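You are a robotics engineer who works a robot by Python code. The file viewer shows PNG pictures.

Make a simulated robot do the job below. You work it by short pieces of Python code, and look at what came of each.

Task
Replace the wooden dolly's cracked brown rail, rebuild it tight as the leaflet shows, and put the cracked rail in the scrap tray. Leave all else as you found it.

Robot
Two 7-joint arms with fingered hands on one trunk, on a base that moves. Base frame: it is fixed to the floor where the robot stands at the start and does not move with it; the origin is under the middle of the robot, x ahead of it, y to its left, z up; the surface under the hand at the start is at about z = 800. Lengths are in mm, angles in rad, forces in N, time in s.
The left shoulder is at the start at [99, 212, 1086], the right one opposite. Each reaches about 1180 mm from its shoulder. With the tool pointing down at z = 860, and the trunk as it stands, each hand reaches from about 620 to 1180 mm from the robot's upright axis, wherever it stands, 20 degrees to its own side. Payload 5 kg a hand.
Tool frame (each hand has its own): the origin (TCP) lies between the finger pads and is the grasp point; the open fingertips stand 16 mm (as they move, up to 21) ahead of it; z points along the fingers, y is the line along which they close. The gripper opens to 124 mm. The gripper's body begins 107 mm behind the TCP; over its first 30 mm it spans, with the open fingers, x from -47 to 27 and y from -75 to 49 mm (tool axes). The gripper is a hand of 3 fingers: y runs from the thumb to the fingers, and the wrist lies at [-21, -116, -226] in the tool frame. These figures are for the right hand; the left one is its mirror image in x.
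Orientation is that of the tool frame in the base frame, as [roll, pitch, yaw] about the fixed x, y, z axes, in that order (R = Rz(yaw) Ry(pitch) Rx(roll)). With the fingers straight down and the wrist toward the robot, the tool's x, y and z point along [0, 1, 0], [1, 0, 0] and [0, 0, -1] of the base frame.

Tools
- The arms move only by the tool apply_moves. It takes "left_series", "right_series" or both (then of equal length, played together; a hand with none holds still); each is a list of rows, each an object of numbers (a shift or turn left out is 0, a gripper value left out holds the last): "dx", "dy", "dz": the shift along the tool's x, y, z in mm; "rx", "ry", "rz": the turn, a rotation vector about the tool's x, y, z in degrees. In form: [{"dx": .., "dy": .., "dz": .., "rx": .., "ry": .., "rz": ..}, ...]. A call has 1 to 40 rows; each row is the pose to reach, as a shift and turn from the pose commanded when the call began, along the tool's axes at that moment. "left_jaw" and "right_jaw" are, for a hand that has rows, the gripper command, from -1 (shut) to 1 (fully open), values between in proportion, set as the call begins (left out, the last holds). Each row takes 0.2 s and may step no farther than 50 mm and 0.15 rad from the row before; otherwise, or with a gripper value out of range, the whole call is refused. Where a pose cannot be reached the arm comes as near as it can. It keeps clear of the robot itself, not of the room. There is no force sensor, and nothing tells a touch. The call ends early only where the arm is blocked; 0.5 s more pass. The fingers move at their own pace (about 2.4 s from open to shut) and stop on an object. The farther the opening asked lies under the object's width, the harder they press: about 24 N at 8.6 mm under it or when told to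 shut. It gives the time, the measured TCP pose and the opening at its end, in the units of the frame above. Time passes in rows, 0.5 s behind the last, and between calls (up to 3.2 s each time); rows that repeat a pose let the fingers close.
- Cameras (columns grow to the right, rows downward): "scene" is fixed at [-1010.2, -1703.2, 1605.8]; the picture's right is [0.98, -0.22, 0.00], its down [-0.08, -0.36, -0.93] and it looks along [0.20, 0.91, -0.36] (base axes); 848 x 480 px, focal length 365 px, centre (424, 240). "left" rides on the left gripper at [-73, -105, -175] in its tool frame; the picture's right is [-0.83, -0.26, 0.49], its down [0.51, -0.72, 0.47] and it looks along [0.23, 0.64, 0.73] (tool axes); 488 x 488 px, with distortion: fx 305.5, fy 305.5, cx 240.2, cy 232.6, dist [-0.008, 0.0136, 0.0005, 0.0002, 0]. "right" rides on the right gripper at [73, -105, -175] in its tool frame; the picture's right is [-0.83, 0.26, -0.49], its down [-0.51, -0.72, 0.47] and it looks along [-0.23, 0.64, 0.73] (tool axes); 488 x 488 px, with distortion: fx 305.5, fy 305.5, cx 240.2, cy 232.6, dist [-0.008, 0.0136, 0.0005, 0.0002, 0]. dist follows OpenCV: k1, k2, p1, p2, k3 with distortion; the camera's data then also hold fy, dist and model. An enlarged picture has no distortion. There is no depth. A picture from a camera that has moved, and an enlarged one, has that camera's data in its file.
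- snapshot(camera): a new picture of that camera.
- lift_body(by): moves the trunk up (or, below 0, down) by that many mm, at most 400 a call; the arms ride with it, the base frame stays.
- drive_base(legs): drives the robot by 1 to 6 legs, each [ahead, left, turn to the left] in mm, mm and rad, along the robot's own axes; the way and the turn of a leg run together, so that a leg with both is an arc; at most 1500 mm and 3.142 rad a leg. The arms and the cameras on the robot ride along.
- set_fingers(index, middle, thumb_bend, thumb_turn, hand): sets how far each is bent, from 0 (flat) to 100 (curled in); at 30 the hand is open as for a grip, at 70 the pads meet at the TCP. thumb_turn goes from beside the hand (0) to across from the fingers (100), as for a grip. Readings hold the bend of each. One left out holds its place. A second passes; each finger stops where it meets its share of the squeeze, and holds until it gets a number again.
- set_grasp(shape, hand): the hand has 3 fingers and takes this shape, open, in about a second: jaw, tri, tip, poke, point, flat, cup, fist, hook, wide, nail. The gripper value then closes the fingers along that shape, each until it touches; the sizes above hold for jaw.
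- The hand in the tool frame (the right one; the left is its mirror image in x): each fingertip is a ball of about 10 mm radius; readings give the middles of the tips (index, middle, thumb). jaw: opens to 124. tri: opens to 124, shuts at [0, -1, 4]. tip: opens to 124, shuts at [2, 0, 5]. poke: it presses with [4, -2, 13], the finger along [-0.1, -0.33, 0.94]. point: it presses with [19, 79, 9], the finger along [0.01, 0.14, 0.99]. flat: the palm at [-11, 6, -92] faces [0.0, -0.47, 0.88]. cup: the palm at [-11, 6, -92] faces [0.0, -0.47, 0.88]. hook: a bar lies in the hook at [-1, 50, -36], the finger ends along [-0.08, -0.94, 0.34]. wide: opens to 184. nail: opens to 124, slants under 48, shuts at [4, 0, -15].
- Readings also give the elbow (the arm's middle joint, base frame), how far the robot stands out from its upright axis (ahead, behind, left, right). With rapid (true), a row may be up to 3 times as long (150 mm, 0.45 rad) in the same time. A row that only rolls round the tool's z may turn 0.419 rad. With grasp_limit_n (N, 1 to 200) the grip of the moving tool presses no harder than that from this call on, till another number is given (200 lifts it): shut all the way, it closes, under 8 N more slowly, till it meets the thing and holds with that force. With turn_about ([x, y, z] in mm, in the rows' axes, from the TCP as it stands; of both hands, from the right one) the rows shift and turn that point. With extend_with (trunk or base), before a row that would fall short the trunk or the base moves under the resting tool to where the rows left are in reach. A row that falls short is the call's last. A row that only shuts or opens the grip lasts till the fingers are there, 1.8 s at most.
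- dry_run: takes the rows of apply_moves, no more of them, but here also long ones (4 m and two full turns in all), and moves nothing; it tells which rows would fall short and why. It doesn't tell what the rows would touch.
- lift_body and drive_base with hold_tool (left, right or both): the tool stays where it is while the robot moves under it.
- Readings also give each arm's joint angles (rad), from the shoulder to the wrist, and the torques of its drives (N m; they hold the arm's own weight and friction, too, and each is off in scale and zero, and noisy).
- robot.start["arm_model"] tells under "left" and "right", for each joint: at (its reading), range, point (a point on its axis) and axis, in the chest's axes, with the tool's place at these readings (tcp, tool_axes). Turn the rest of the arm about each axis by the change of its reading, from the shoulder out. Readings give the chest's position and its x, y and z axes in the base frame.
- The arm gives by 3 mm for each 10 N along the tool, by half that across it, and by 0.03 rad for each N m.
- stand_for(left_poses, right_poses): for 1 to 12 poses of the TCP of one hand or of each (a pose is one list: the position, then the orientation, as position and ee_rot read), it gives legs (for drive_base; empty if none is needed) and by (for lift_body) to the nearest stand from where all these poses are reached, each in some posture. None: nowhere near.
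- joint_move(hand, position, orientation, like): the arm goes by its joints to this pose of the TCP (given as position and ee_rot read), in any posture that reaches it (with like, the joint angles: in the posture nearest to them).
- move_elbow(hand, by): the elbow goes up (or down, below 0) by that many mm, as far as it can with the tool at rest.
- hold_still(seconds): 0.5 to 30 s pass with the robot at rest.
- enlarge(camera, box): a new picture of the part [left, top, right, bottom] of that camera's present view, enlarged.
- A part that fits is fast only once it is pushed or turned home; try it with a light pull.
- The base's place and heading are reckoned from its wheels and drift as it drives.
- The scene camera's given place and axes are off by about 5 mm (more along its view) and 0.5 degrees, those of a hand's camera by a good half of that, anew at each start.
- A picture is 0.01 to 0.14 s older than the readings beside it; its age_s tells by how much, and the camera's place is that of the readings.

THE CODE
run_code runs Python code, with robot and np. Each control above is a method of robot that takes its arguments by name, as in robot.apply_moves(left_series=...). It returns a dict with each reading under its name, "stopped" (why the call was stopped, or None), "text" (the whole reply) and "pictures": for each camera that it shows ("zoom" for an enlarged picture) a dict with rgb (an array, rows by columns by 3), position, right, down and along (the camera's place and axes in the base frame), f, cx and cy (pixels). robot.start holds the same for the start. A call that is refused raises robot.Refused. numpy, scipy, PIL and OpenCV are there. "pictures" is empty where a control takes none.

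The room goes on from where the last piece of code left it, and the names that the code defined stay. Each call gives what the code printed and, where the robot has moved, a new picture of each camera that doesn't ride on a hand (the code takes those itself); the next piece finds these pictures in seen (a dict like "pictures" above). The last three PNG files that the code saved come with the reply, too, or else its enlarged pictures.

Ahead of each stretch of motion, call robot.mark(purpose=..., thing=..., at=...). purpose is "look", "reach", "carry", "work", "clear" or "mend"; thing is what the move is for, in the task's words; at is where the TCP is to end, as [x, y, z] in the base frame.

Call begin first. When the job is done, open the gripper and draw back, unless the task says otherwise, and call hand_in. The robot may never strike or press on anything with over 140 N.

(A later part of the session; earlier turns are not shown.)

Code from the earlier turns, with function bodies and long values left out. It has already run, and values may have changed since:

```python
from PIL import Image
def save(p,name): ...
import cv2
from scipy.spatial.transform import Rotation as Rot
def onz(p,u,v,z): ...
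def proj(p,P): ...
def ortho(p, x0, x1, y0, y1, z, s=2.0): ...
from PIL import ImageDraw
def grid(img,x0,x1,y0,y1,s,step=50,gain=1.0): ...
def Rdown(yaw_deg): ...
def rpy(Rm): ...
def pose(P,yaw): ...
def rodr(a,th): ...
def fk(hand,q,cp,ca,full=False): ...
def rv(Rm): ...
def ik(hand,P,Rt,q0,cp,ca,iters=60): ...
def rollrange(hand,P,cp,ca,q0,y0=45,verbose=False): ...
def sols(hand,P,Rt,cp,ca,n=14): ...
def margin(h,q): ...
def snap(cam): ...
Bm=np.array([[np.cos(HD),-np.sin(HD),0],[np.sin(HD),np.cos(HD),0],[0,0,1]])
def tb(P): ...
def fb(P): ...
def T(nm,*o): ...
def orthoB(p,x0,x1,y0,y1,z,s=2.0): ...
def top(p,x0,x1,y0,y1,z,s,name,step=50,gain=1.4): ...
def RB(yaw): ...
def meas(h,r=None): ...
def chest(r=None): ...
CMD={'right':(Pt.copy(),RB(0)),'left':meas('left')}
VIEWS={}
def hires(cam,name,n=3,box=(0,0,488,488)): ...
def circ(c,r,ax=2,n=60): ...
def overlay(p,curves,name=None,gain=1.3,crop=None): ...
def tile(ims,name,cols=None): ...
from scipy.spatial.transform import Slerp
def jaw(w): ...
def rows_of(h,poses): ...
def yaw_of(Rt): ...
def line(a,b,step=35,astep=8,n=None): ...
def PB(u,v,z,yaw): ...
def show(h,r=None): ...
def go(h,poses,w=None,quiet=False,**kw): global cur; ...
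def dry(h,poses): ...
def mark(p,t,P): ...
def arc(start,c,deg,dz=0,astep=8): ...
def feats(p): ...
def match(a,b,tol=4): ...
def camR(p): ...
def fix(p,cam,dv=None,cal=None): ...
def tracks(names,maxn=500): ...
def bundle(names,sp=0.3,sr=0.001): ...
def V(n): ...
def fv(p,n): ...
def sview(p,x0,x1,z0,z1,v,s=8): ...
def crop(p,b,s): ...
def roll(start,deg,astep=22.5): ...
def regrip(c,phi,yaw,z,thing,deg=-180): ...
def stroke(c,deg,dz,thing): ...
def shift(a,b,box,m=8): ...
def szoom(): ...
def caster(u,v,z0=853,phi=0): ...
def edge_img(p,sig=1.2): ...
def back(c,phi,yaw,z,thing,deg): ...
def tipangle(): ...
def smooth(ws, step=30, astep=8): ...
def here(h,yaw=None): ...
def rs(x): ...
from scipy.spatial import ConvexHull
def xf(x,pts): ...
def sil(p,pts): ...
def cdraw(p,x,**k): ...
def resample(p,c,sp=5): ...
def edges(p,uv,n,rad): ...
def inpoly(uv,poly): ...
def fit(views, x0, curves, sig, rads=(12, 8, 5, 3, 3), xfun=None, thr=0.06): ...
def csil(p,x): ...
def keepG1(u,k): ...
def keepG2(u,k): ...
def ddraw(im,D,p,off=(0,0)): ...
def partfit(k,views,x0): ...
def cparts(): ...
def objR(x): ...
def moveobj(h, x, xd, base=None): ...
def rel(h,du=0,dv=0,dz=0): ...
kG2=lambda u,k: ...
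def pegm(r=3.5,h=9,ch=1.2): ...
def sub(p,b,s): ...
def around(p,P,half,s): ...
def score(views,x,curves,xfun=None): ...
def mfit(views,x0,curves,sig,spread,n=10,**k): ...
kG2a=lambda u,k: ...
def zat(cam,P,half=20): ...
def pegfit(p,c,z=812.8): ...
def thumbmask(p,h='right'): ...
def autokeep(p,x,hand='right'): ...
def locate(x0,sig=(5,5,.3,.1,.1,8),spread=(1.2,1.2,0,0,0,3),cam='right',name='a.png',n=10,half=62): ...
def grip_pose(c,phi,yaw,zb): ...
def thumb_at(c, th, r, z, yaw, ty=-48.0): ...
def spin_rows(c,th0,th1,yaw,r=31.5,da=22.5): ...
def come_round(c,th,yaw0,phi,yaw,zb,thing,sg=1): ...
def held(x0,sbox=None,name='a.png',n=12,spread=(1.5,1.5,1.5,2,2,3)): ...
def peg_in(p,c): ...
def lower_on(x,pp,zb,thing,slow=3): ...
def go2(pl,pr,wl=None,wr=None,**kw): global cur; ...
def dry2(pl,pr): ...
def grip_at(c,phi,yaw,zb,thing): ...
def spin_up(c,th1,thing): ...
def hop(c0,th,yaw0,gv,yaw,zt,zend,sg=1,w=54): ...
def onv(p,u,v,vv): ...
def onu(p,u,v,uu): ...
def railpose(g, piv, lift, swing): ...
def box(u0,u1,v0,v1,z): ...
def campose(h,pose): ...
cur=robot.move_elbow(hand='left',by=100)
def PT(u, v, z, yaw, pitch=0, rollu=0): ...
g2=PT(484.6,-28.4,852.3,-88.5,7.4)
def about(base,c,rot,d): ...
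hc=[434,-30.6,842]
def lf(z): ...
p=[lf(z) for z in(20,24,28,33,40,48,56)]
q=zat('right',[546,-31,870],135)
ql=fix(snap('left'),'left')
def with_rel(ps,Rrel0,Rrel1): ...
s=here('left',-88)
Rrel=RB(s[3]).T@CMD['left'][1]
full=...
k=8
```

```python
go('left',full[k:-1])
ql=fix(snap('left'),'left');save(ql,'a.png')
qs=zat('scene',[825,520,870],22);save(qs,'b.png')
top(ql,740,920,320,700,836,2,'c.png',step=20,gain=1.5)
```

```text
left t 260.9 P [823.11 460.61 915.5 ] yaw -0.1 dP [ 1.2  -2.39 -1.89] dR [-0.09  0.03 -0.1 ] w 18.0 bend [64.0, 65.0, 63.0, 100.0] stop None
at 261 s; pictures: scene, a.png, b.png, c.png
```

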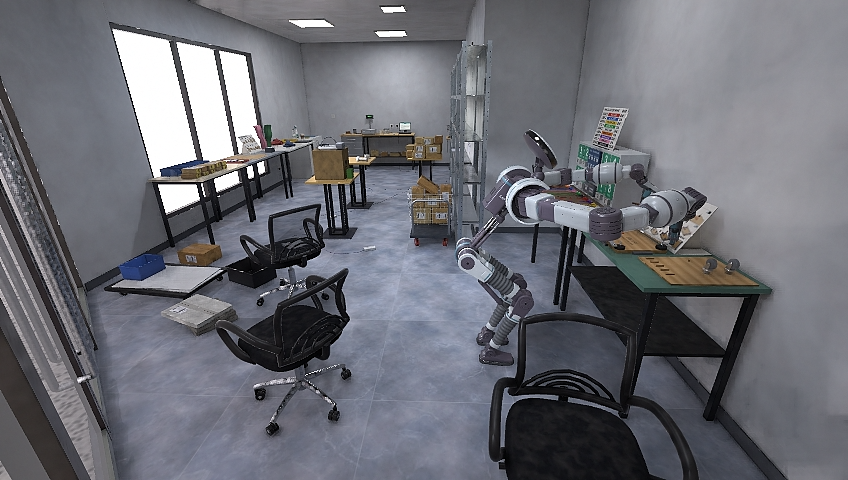

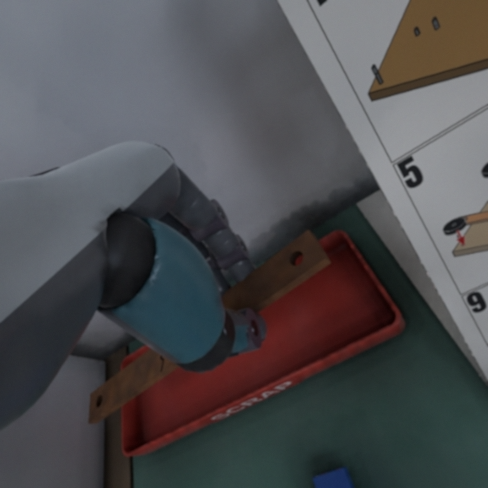

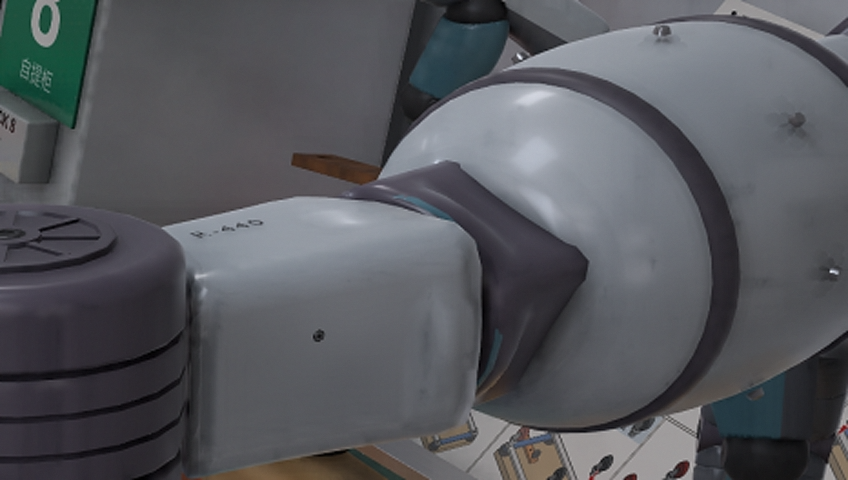

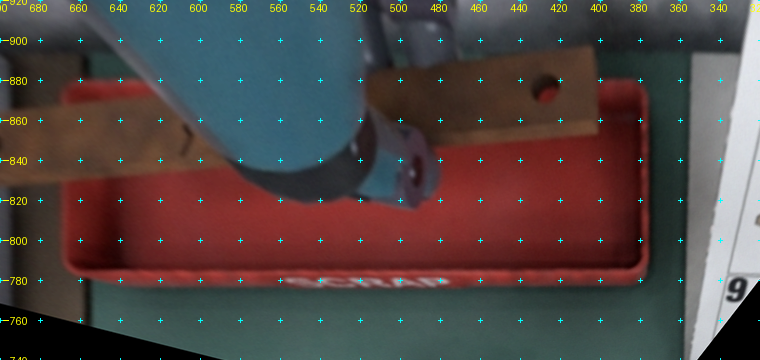

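```python
print('ends',onu(ql,99,402,822),onu(ql,297,259,822))
t=PB(831,461,834,0)
p=line(CMD['left'],PB(831,461,880,0),step=18)+line(PB(831,461,880,0),t,step=9)
mark('carry','cracked brown rail',t[0]);go('left',p)
save(snap('left'),'a.png')
```

```text
ends [822.   642.09 884.14] [822.   411.13 921.02]
left t 263.3 P [831.22 459.41 832.8 ] yaw -0.0 dP [ 0.22 -1.59 -1.2 ] dR [ 0.23 -0.32 -0.05] w 18.1 bend [64.0, 65.0, 63.0, 100.0] stop None
at 263 s; pictures: scene, a.png
```

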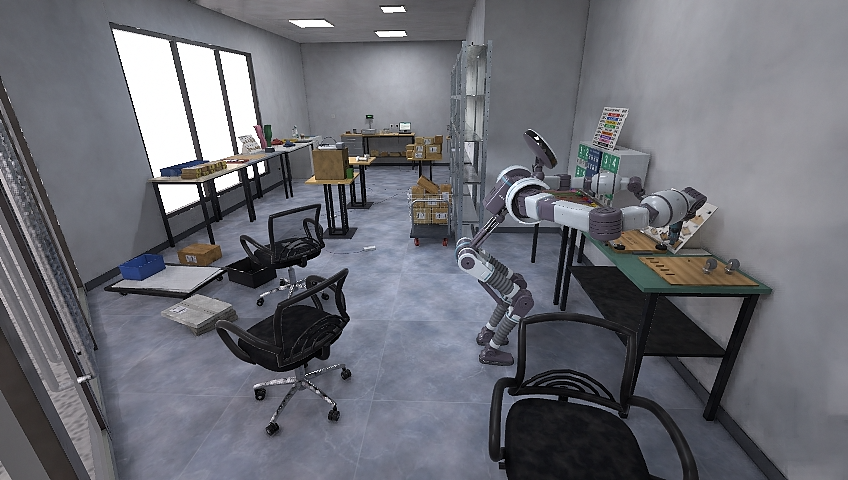

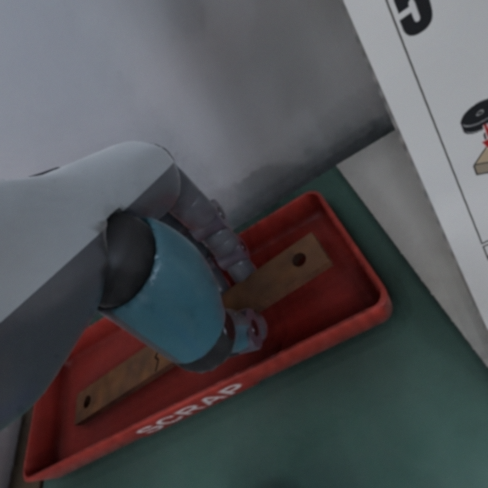

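```python
mark('clear','cracked brown rail',rel('left',0,0,50)[0])
a=CMD['left'];go('left',[a,a,a]+line(a,rel('left',0,0,45),step=15),w=32)
save(snap('left'),'a.png')
L4=V('L4');R7=V('R7');R4=V('R4');L2=V('L2')
nh=T('spare near hole',(L4,1247,1151),(L2,568,1845))
fh=T('spare far hole',(R7,79,822),(R4,1167,329),(ql,336,497))if False else T('spare far hole',(R7,79,822),(R4,1167,329))
tile([overlay(around(L4,nh,60,4),[[nh]]),overlay(around(L2,nh,60,4),[[nh]]),overlay(around(R7,fh,60,4),[[fh]]),overlay(around(R4,fh,60,4),[[fh]])],'b.png',2)
```

```text
left t 265.8 P [830.88 458.38 878.4 ] yaw -0.0 dP [-0.12 -2.62 -0.6 ] dR [ 0.23 -0.32 -0.05] w 32.9 bend [59.0, 60.0, 59.0, 100.0] stop None
spare near hole [481.97 484.07 820.87] [0.9, 0.9]
spare far hole [702.51 479.18 821.77] [0.1, 0.1]
at 266 s; pictures: scene, a.png, b.png
```

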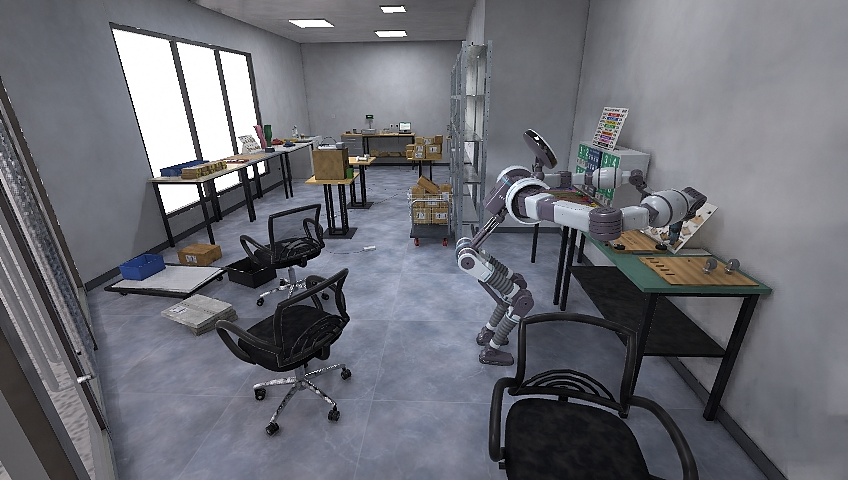

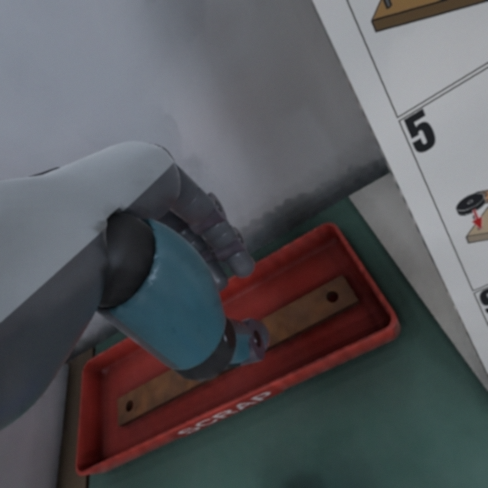

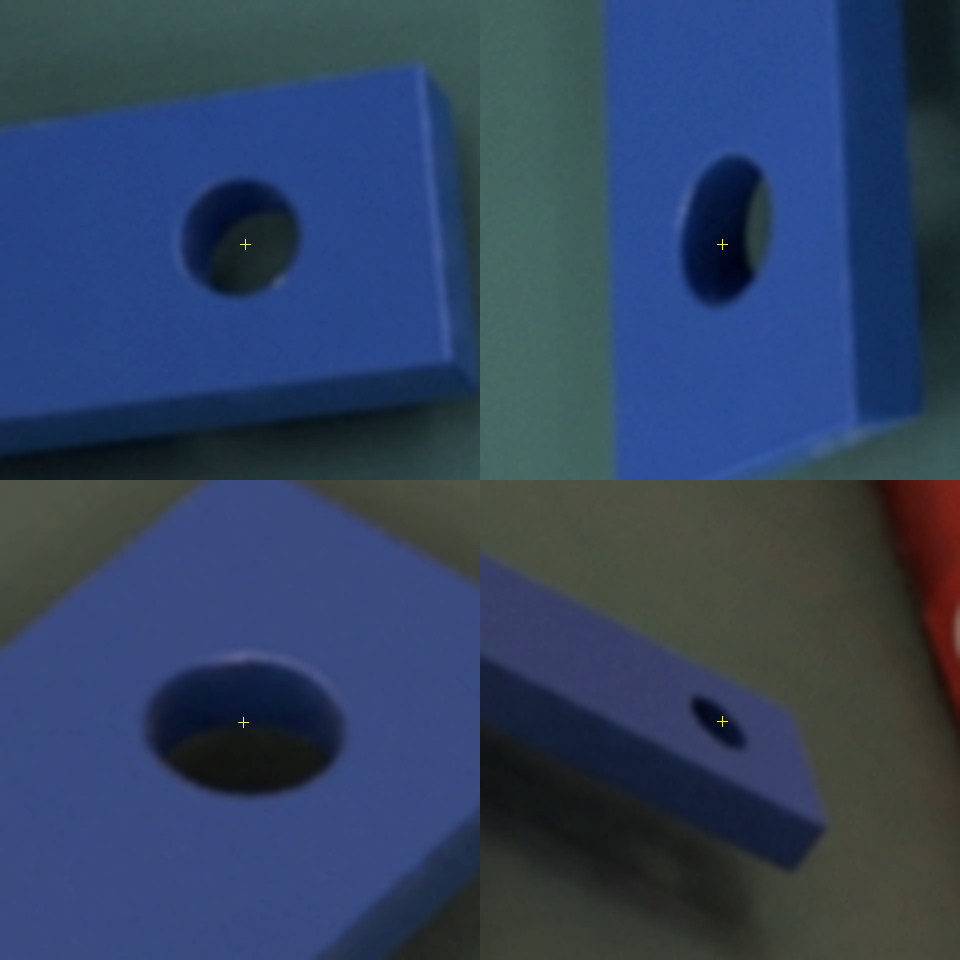

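```python
s=here('left',0)
p=smooth([s,(820,463,915,-5),(640,481,915,-75),(590,482.5,890,-91.3),(590,482.5,862,-91.3)],step=30,astep=8.4)
dry('left',p+line(p[-1],PB(590,482.5,822,-91.3)))
mark('reach','spare blue rail',fb([590,482,822]));go('left',p,w=44)
hires('left','L7',4);L7=V('L7')
def railcurves(p,x):
    L,W,Tk,Hh,Hr=126,12.2,8,110,5.0
    cam=objR(x).T@(tb(p['position'])-np.array(x[:3]));sv=np.sign(cam[1])
    cs=[circ([-Hh,0,0],Hr),circ([Hh,0,0],Hr)]
    ln=lambda a,b:np.linspace(a,b,12)
    cs+=[ln([-L,W,0],[L,W,0]),ln([-L,-W,0],[L,-W,0]),ln([-L,-W,0],[-L,W,0]),ln([L,-W,0],[L,W,0]),ln([-L,sv*W,-Tk],[L,sv*W,-Tk])]
    return cs
def rdraw(p,x,**k): return overlay(p,[xf(x,c) for c in railcurves(p,x)],**k)
rdraw(L7,[592.2,481.6,821.3,0,0,-1.27],gain=1.6).resize((976,976)).save('a.png')
top(L7,450,740,440,520,821.3,3,'b.png',step=20,gain=1.6)
```

```text
every row is in reach
left fingertips at the last pose, as now bent (base frame): [[681.0, 285.0, 816.0], [704.0, 278.0, 817.0], [704.0, 333.0, 818.0]]
left t 269.0 P [590.32 481.3  861.  ] yaw -91.3 dP [ 0.32 -1.2  -1.  ] dR [-0.15 -0.17 -0.02] w 43.8 bend [56.0, 56.0, 56.0, 100.0] stop None
at 269 s; pictures: scene, a.png, b.png
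```

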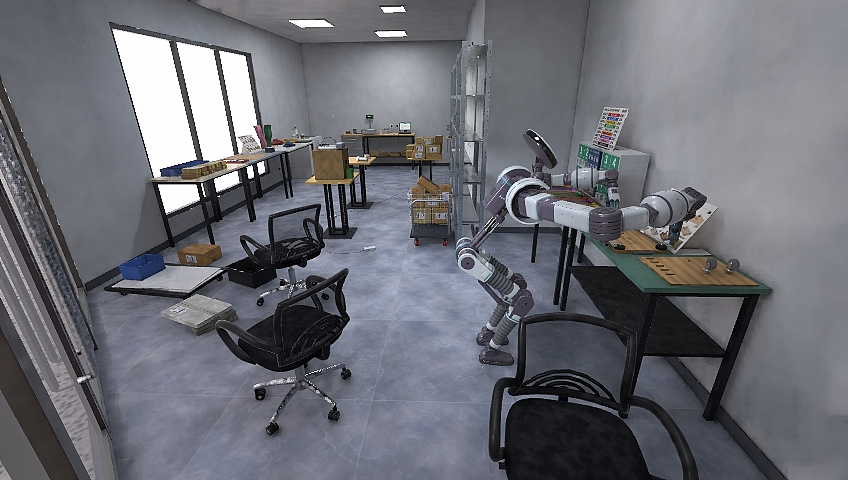

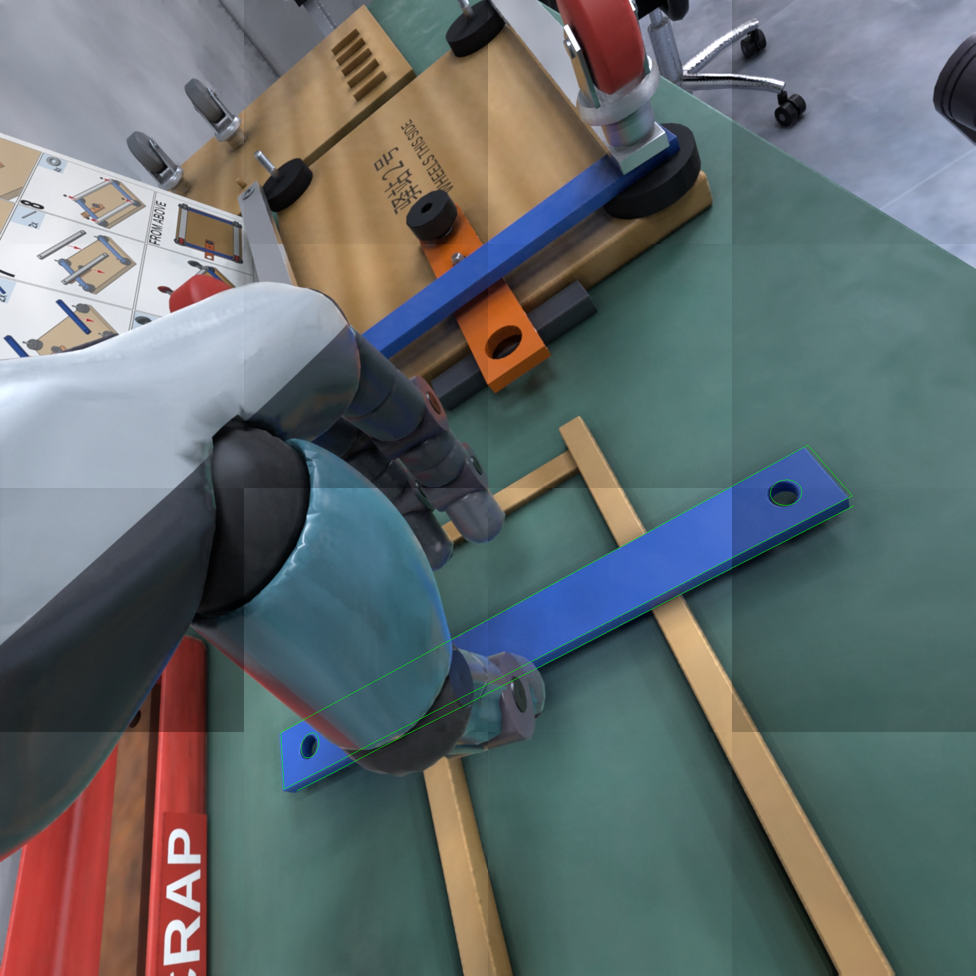

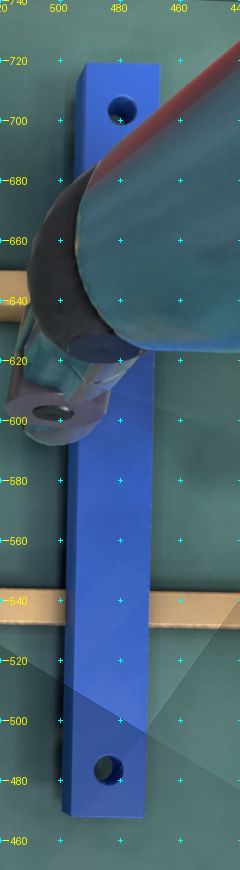

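```python
g=PB(591.4,481.4,821.6,-91.2)
mark('reach','spare blue rail',g[0])
go('left',line(CMD['left'],g,step=11),w=40)
go('left',[g],w=0);print(cur['left_fingertips'])
if 17<cur['left_gripper_width']<26:
    p=[rel('left',0,0,z) for z in(4,12,24,40)]
    mark('carry','spare blue rail',fb([544,-31,890]));go('left',p);print(cur['left_fingertips'])
Lq=fix(hires('left','L8',4,box=(0,122,488,488)),'left')
def lmask(p):
    # the left hand's own outline in its camera (488 px picture), scaled to picture p
    poly=np.array([(-50,170),(100,150),(140,135),(182,160),(225,200),(262,255),(262,290),(238,292),(232,305),(272,310),(272,352),(232,362),(205,382),(170,372),(100,320),(-50,440)],float)
    return (poly-[240.2,232.6])/305.5*p['f']+[p['cx'],p['cy']]
mk=lmask(Lq);x,D=mfit([(Lq,lambda u,k:~inpoly(u,mk))],[593.4,481.3,861.3,0,0,-1.2],railcurves,[5,5,5,6,4,4],np.array([.7,.7,1,1,.5,.4]),n=6,rads=(14,8,5,3,3))
im=ddraw(rdraw(Lq,x,gain=1.3),D,Lq);ImageDraw.Draw(im).line([tuple(a) for a in mk],fill=(255,255,0));im.resize((1300,975)).save('a.png')
```

```text
left t 270.9 P [591.58 479.36 821.6 ] yaw -91.3 dP [ 0.18 -2.04  0.  ] dR [-0.15 -0.05 -0.12] w 41.8 bend [57.0, 57.0, 56.0, 100.0] stop None
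left t 272.6 P [591.68 479.39 821.7 ] yaw -91.3 dP [ 0.28 -2.01  0.1 ] dR [-0.15 -0.05 -0.12] w 17.1 bend [65.0, 65.0, 63.0, 100.0] stop None
[[-10.2, 16.2, 5.3], [15.7, 17.7, 4.7], [-0.7, -22.3, 4.2]]
left t 273.9 P [592.27 478.73 861.1 ] yaw -91.3 dP [ 0.87 -2.67 -0.5 ] dR [-0.15 -0.05 -0.12] w 17.0 bend [65.0, 65.0, 63.0, 100.0] stop None
[[-10.2, 16.2, 5.3], [15.1, 17.4, 4.5], [-0.7, -22.3, 4.2]]
  0.48 [590.75 481.68 859.22  -2.97  -2.71  -1.22] (516, 0.71)
  0.44 [595.01 481.02 864.78  -1.13   1.59  -3.44] (409, 0.56)
  0.41 [584.91 478.8  854.45  -5.06  -8.03   1.87] (418, 0.65)
at 274 s; pictures: scene, a.png
```

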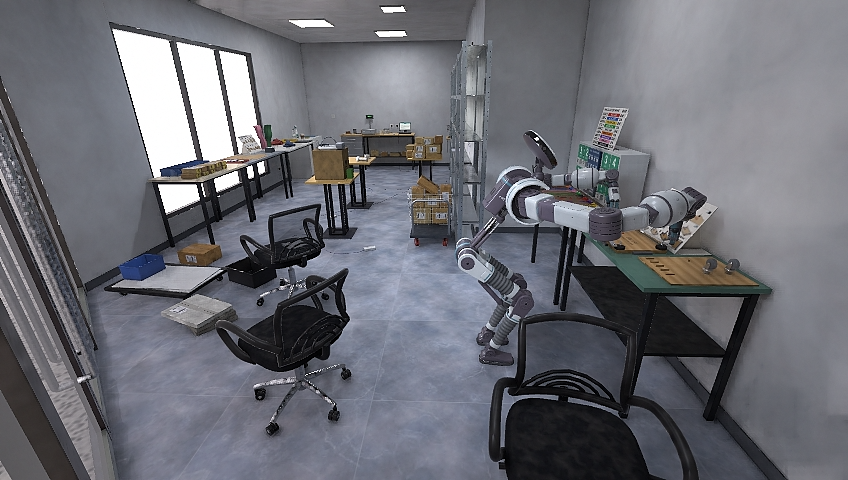

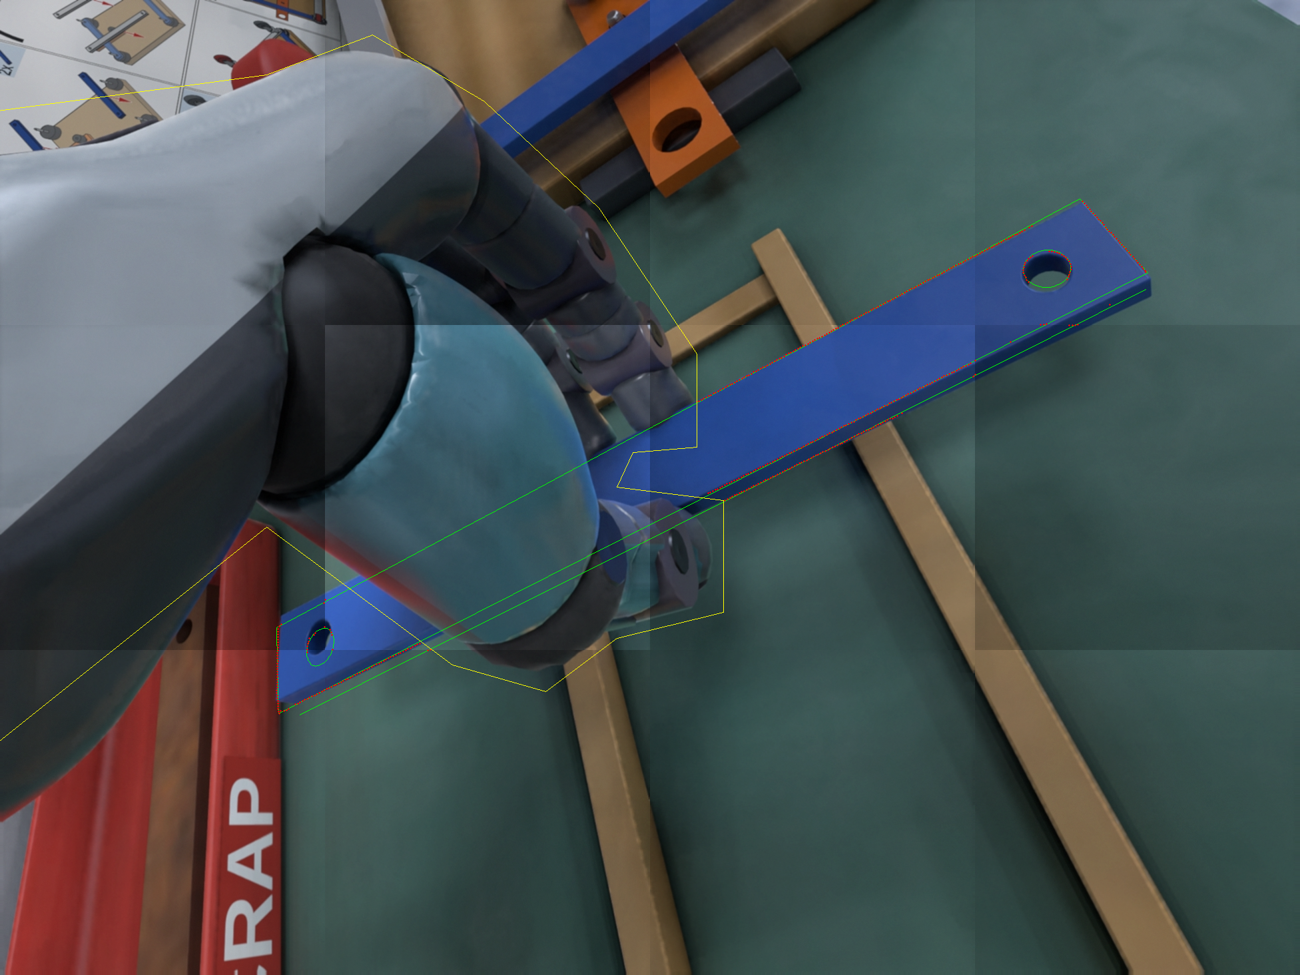

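```python
s=here('left',-90)
p=smooth([s,(s[0],s[1]-10,985,s[3]),(560,300,985,-90.5),(543,60,985,-90),(543,-31,935,-90),(543,-31,892,-90)],step=30)
print(len(p),np.array([tb(a[0]) for a in p]).round().tolist())
mark('carry','spare blue rail',fb([543,-31,845]));go('left',p);print(cur['left_fingertips'],tb(cur['left_elbow']))
hires('left','L9',4);hires('right','R12',4)
Image.fromarray(VIEWS['L9']['rgb']).resize((976,976)).save('a.png');Image.fromarray(VIEWS['R12']['rgb'][:976,:1300]).save('b.png')
```

```text
22 [[591.0, 479.0, 891.0], [591.0, 477.0, 921.0], [590.0, 468.0, 949.0], [587.0, 450.0, 970.0], [583.0, 423.0, 981.0], [577.0, 394.0, 985.0], [572.0, 365.0, 985.0], [568.0, 336.0, 985.0], [564.0, 307.0, 985.0], [560.0, 277.0, 985.0], [557.0, 248.0, 985.0], [554.0, 218.0, 985.0], [552.0, 188.0, 985.0], [550.0, 159.0, 985.0], [548.0, 129.0, 984.0], [546.0, 100.0, 982.0], [545.0, 70.0, 978.0], [544.0, 42.0, 971.0], [543.0, 14.0, 960.0], [543.0, -11.0, 944.0], [543.0, -29.0, 921.0], [543.0, -31.0, 892.0]]
left t 278.9 P [541.1  -31.65 891.  ] yaw -90.5 dP [-1.9  -0.65 -1.  ] dR [-0.26  0.12 -0.46] w 17.0 bend [65.0, 65.0, 62.0, 100.0] stop None
[[-8.7, 16.8, 4.8], [15.3, 17.0, 4.9], [-0.4, -22.9, 4.1]] [ 377.87  478.54 1030.9 ]
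at 279 s; pictures: scene, a.png, b.png
```

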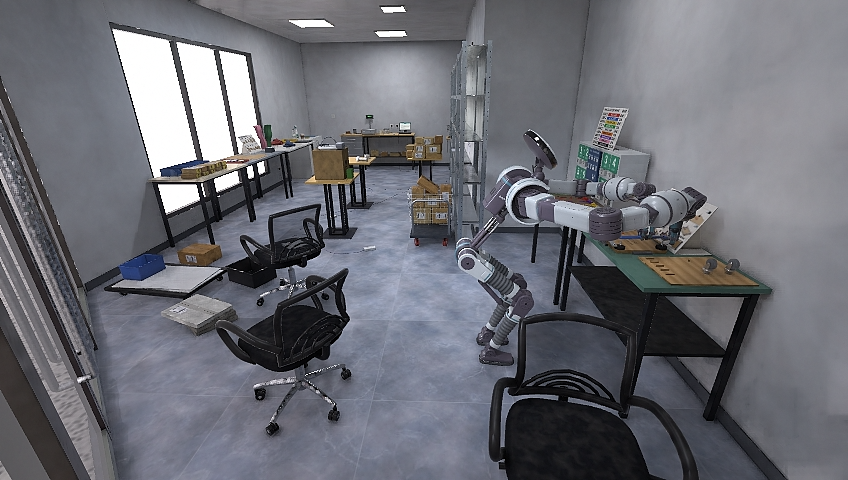

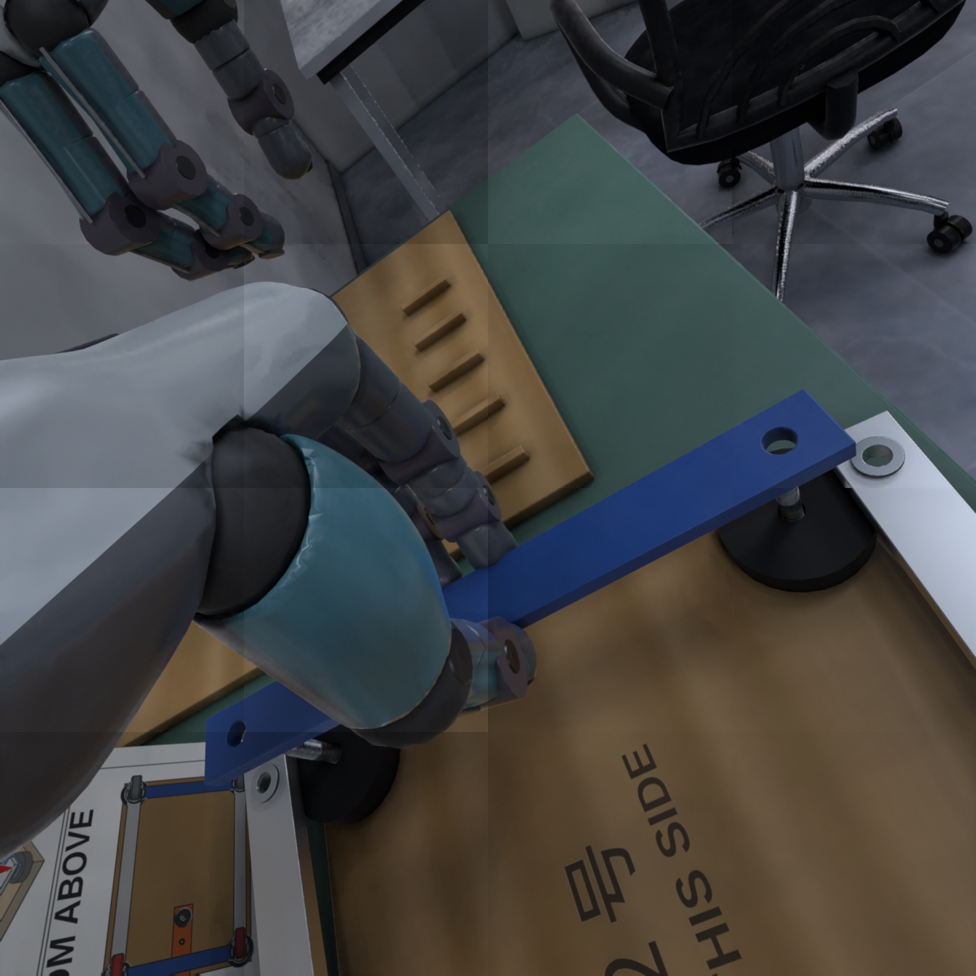

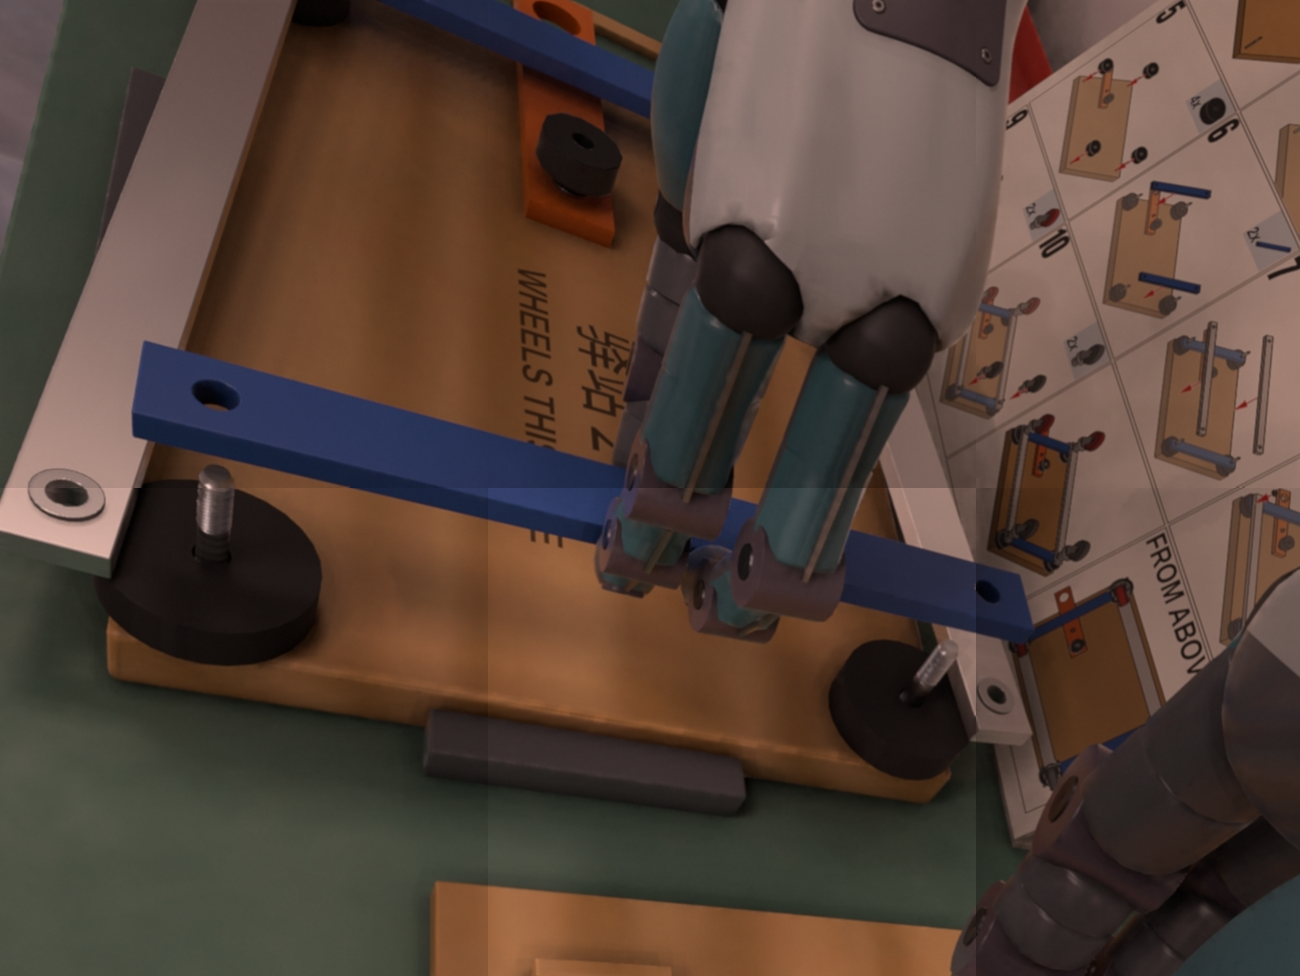

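```python
RP=dict(L=125.7,W=12.2,Tk=8,Hh=110,Hr=5.0)
def railcurves(p,x):
    L,W,Tk,Hh,Hr=[RP[k] for k in('L','W','Tk','Hh','Hr')]
    cam=objR(x).T@(tb(p['position'])-np.array(x[:3]));sv=np.sign(cam[1])
    ln=lambda a,b:np.linspace(a,b,12)
    return [circ([-Hh,0,0],Hr),circ([Hh,0,0],Hr),ln([-L,W,0],[L,W,0]),ln([-L,-W,0],[L,-W,0]),ln([-L,-W,0],[-L,W,0]),ln([L,-W,0],[L,W,0]),ln([-L,sv*W,-Tk],[L,sv*W,-Tk])]
ZT=866.4
def studcurves(p,c,z0=838,top=True):
    cam=tb(p['position']);d=cam[:2]-c;d/=np.linalg.norm(d);n=np.array([-d[1],d[0]])
    cs=[np.linspace([*(s*4*n),z0-ZT],[*(s*4*n),-2.0],8) for s in(-1,1)]
    if top: cs.append(circ([0,0,0],2.8))
    return cs
def jx(x,Q):
    idn=np.round(Q[:,2]/1000).astype(int);Q=Q-np.outer(idn,[0,0,1000.]);i=idn[0];k=i%10
    if k==0: W=xf(x[:6],Q)
    else:
        a=np.radians(x[8]);W=Q+np.array([x[6]+(2*k-3)*110*np.cos(a),x[7]+(2*k-3)*110*np.sin(a),ZT])
    if i>=10:
        c=np.array([545,-31,870.]);W=(W-c)@Rot.from_rotvec(np.radians(x[12:15])).as_matrix().T+c+x[9:12]
    return W
def jcurves(p,x):
    off=10 if p['side']=='left' else 0
    cs=[c+[0,0,1000*off] for c in railcurves(p,x[:6])]
    for k in(1,2): cs+=[c+[0,0,1000*(off+k)] for c in studcurves(p,np.array([x[6]+(2*k-3)*110,x[7]]),z0=847 if p['side']=='right' else 840)]
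    return cs
def railviews(zc):
    vs=[]
    for cam,halfs in(('right',(38,34)),('left',(60,50))):
        for uu,hf in zip((440,650),halfs):
            p=zat(cam,[uu,-31,zc],hf);p['side']=cam;vs.append(p)
    return vs
def jkeep(p,x):
    bx=np.array([[a*RP['L'],b*RP['W'],c] for a in(-1,1) for b in(-1,1) for c in(0,-8)]);uv=proj(p,xf(x[:6],bx)@Bm.T);hl=uv[ConvexHull(uv).vertices]
    mk=lmask(p) if p['side']=='left' else None
    def keep(u,k):
        ok=~inpoly(u,mk) if mk is not None else np.ones(len(u),bool)
        if k>=7: ok&=np.array([cv2.pointPolygonTest(hl.astype(np.float32),(float(a),float(b)),True)<-4 for a,b in u])
        return ok
    return keep
def jshow(vs,x,D,name='a.png'):
    tile([ddraw(overlay(p,[jx(x,c) for c in jcurves(p,x)],gain=1.6),D,p) for p in vs],name,2)
L9=V('L9');R12=V('R12')
h1=T('near hole',(L9,1559,881),(R12,215,394));h2=T('far hole',(L9,472,1467),(R12,987,591))
s1=tb(onz(R12,215,473,ZT));s2=tb(onz(R12,948,646,ZT));print(s1,s2,np.linalg.norm(h2-h1),np.linalg.norm(s2-s1))
d=h2-h1
x0=np.r_[(h1+h2)/2,0,-np.degrees(np.arcsin(d[2]/220)),np.degrees(np.arctan2(d[1],d[0])),(s1+s2)[:2]/2,np.degrees(np.arctan2(*(s2-s1)[1::-1])),np.zeros(6)]
vs=railviews(872)
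SIG=[5,5,5,5,5,5,5,5,2,1.2,1.2,1.2,.15,.15,.15]
x,D=mfit([(p,jkeep(p,x0)) for p in vs],x0,jcurves,SIG,np.array([.4,.4,.4,1.5,.15,.15,.3,.3,.1,.3,.3,.3,0,0,0]),n=5,rads=(12,8,5,4,3),xfun=jx,thr=0.04)
jshow(vs,x,D)
```

```text
near hole [432.46 -29.24 889.57] [0.4, 0.4]
far hole [652.55 -30.29 893.9 ] [0.6, 0.6]
[434.   -31.58 866.4 ] [653.64 -30.62 866.4 ] 220.13742896541407 219.63600401628165
  0.89 [542.92 -30.16 892.18   0.51  -1.23  -0.2  544.43 -31.18   0.13  -0.95
   0.32  -0.71  -0.3    0.05   0.05] (1596, 0.47)
  0.89 [542.92 -30.15 892.17   0.51  -1.24  -0.2  544.43 -31.18   0.13  -0.95
   0.31  -0.7   -0.3    0.04   0.05] (1595, 0.47)
  0.89 [542.91 -30.13 892.16   0.52  -1.24  -0.21 544.43 -31.18   0.13  -0.95
   0.29  -0.68  -0.31   0.05   0.06] (1595, 0.47)
at 279 s; pictures: a.png
```

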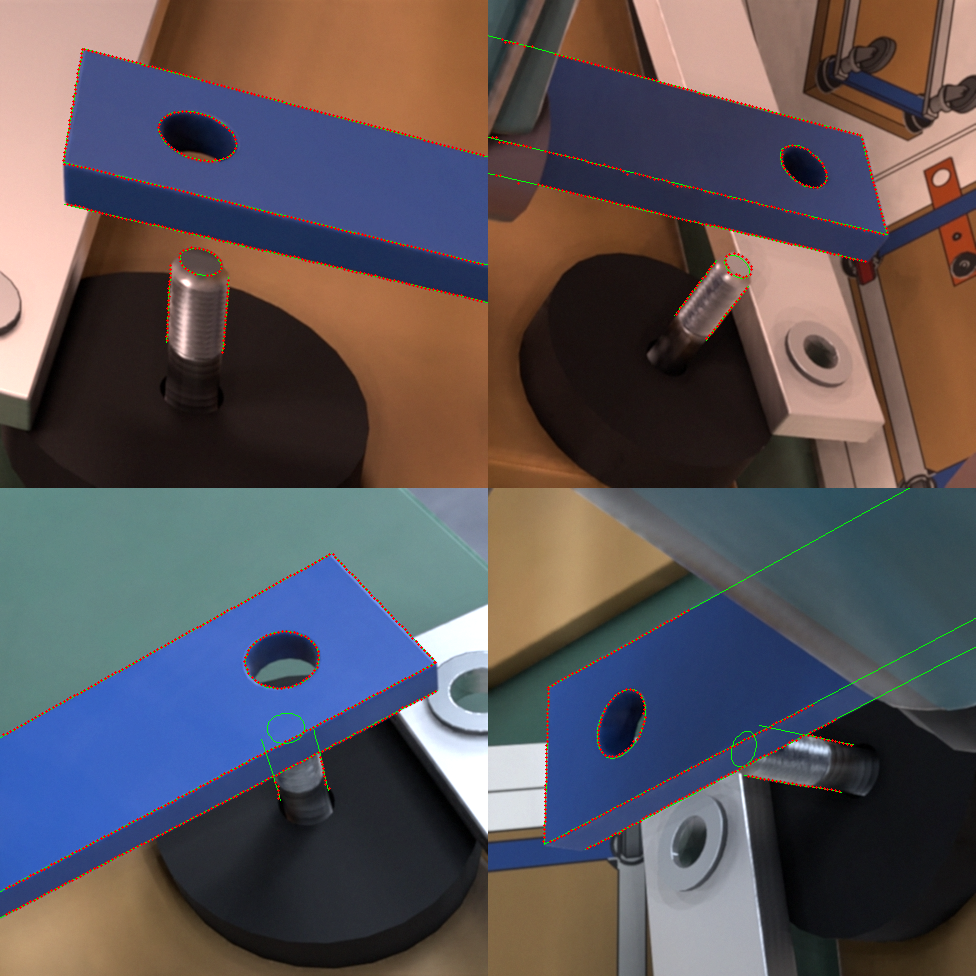

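```python
def railgoal(x,ztop): return [x[6],x[7],ztop,0,0,x[8]]
t=moveobj('left',x[:6],railgoal(x,877.5))
mark('carry','spare blue rail',fb([543,-31,845]));go('left',line(CMD['left'],t,n=3))
def railmeasure(x0,n=5):
    vs=railviews(x0[2]-12)
    x,D=mfit([(p,jkeep(p,x0)) for p in vs],x0,jcurves,SIG,np.array([.6,.6,.6,1.,.15,.15,.3,.3,.1,.3,.3,.3,0,0,0]),n=n,rads=(12,8,5,4,3),xfun=jx,thr=0.04)
    jshow(vs,x,D)
    for s_ in(-1,1):
        h=xf(x[:6],np.array([[s_*110,0,-8.]]))[0];a=np.radians(x[8]);print('hole bottom minus stud top',h-[x[6]+s_*110*np.cos(a),x[7]+s_*110*np.sin(a),ZT])
    return x
x=railmeasure(np.r_[railgoal(x,877.5),x[6:]])
```

```text
left t 279.9 P [543.45 -33.8  877.  ] yaw -89.6 dP [-1.07 -1.78 -0.32] dR [-0.32 -0.15  0.09] w 17.0 bend [65.0, 65.0, 62.0, 100.0] stop None
  0.91 [544.58 -31.99 876.7    0.19  -0.22   0.44 544.76 -30.79   0.25  -0.22
   1.14  -0.49  -0.55   0.05   0.05] (1450, 0.09)
  0.91 [544.58 -31.99 876.69   0.2   -0.22   0.44 544.76 -30.79   0.26  -0.23
   1.14  -0.48  -0.55   0.05   0.05] (1451, 0.09)
  0.91 [544.58 -32.03 876.74   0.19  -0.21   0.45 544.75 -30.78   0.25  -0.22
   1.18  -0.53  -0.55   0.05   0.03] (1452, 0.09)
hole bottom minus stud top [-0.14 -1.53  1.87]
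hole bottom minus stud top [-0.15 -0.81  2.73]
at 280 s; pictures: scene, a.png
```

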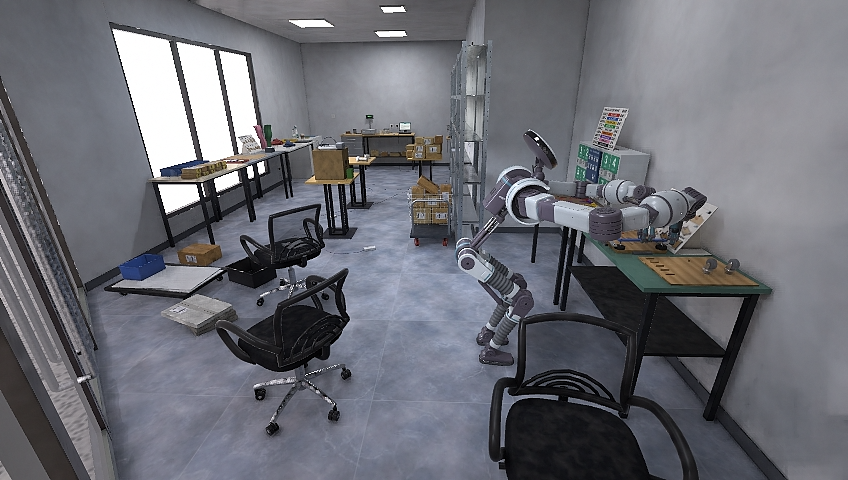

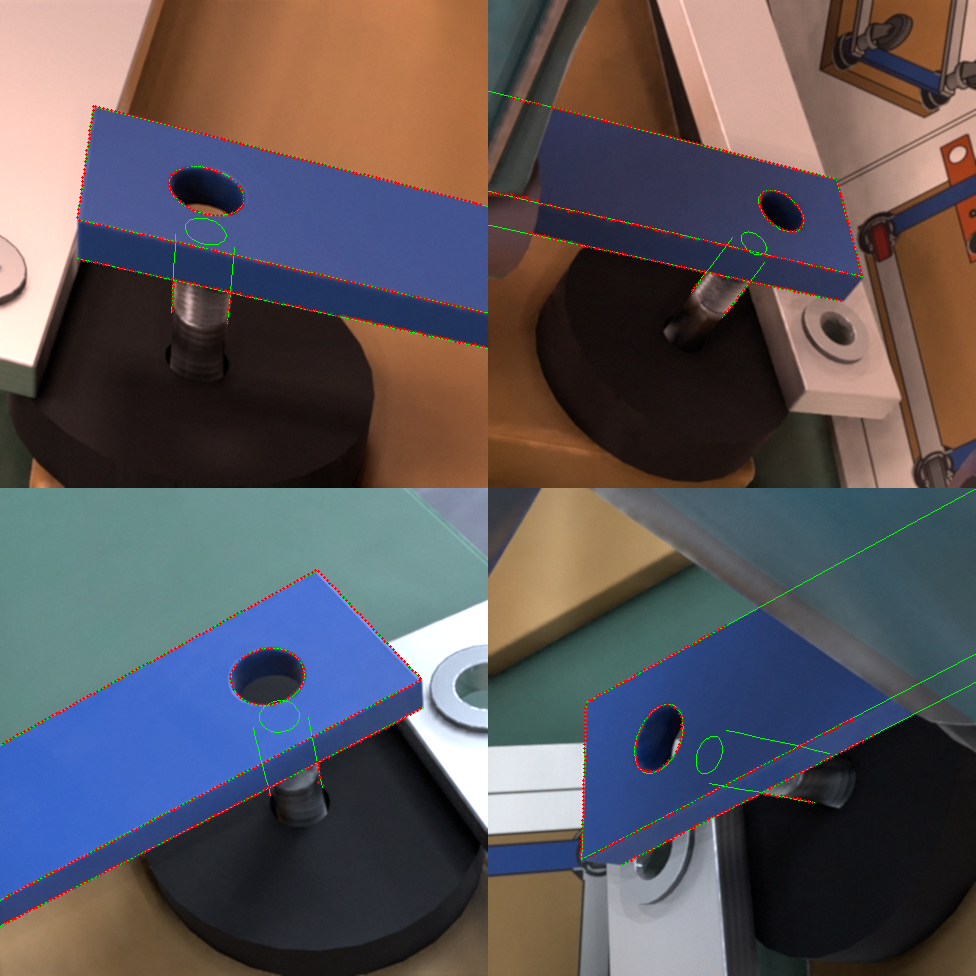

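```python
xg=x.copy();xg[7]=-31.05;xg[8]=0.2
p=[moveobj('left',x[:6],railgoal(xg,z)) for z in(876.2,874,871.5,869,866,863)]
mark('carry','spare blue rail',fb([543,-31,845]));go('left',p)
x=railmeasure(np.r_[railgoal(xg,863),x[6:]],n=3)
```

```text
left t 281.5 P [544.75 -32.1  862.8 ] yaw -90.2 dP [ 0.05 -1.02 -0.83] dR [-0.13  0.09 -0.29] w 17.0 bend [65.0, 65.0, 62.0, 100.0] stop None
  0.92 [545.27 -31.02 864.1    0.41   0.21  -0.08 545.03 -30.62   0.17   0.01
   0.05  -1.24  -0.74   0.15  -0.01] (1374, 0.13)
  0.91 [545.26 -31.   864.07   0.29   0.18  -0.11 544.58 -30.92   0.26  -0.07
  -0.07  -1.28  -0.77   0.11   0.02] (1377, 0.1)
  0.91 [545.27 -30.99 864.07   0.28   0.18  -0.11 544.76 -30.79   0.25  -0.07
  -0.08  -1.28  -0.77   0.1    0.02] (1377, 0.09)
hole bottom minus stud top [ 0.21  0.14 -9.9 ]
hole bottom minus stud top [  0.21  -0.83 -10.7 ]
at 282 s; pictures: scene, a.png
```

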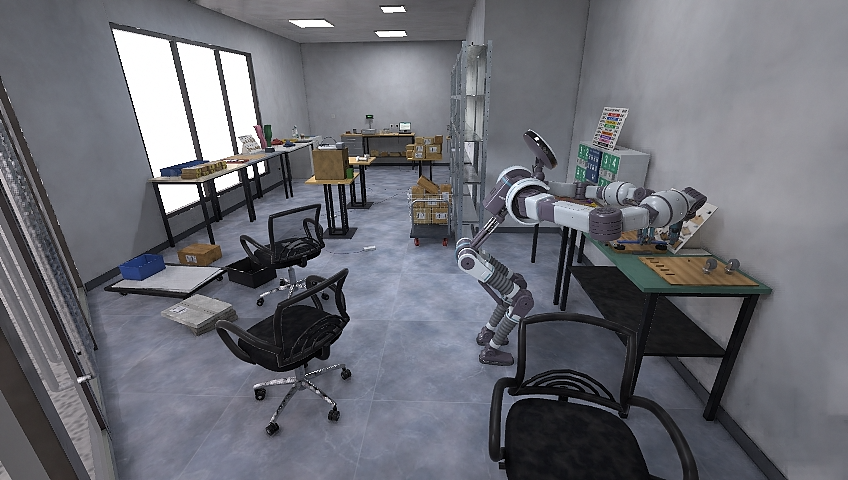

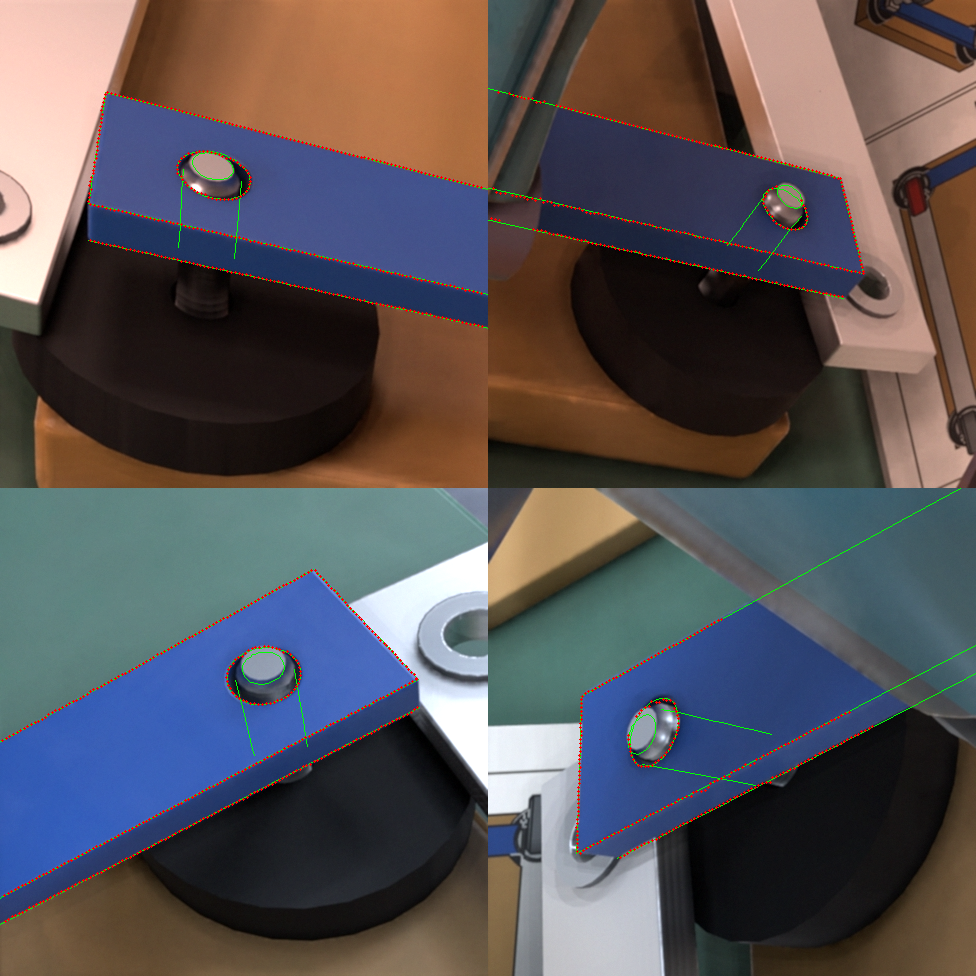

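```python
p=[rel('left',-0.2,0,-z) for z in(3,6.5,10,13,16,18.5,20.3)]
mark('carry','spare blue rail',p[-1][0]);go('left',p)
x=railmeasure(np.r_[railgoal(xg,844.3),x[6:]],n=3)
```

```text
left t 283.3 P [543.11 -32.55 844.5 ] yaw -90.1 dP [-1.39 -1.47  1.17] dR [-0.13  0.09 -0.18] w 16.2 bend [65.0, 65.0, 62.0, 100.0] stop None
  0.87 [544.62 -30.59 844.34   0.55  -0.18  -0.34 544.71 -31.     0.07   0.7
   1.44   0.98  -1.02   0.33   0.05] (1512, 0.48)
  0.84 [544.58 -30.88 844.63   0.42  -0.33  -0.49 544.76 -30.74   0.28   0.36
   0.73  -1.39  -1.07   0.7    0.12] (1473, 0.48)
  0.73 [544.82 -31.67 845.49   0.76   0.49   0.28 544.69 -30.76   0.1    0.53
   0.57   0.16  -0.8   -0.11   0.34] (1357, 0.5)
hole bottom minus stud top [ -0.06   1.29 -30.41]
hole bottom minus stud top [ -0.07  -0.31 -29.71]
at 283 s; pictures: scene, a.png
```

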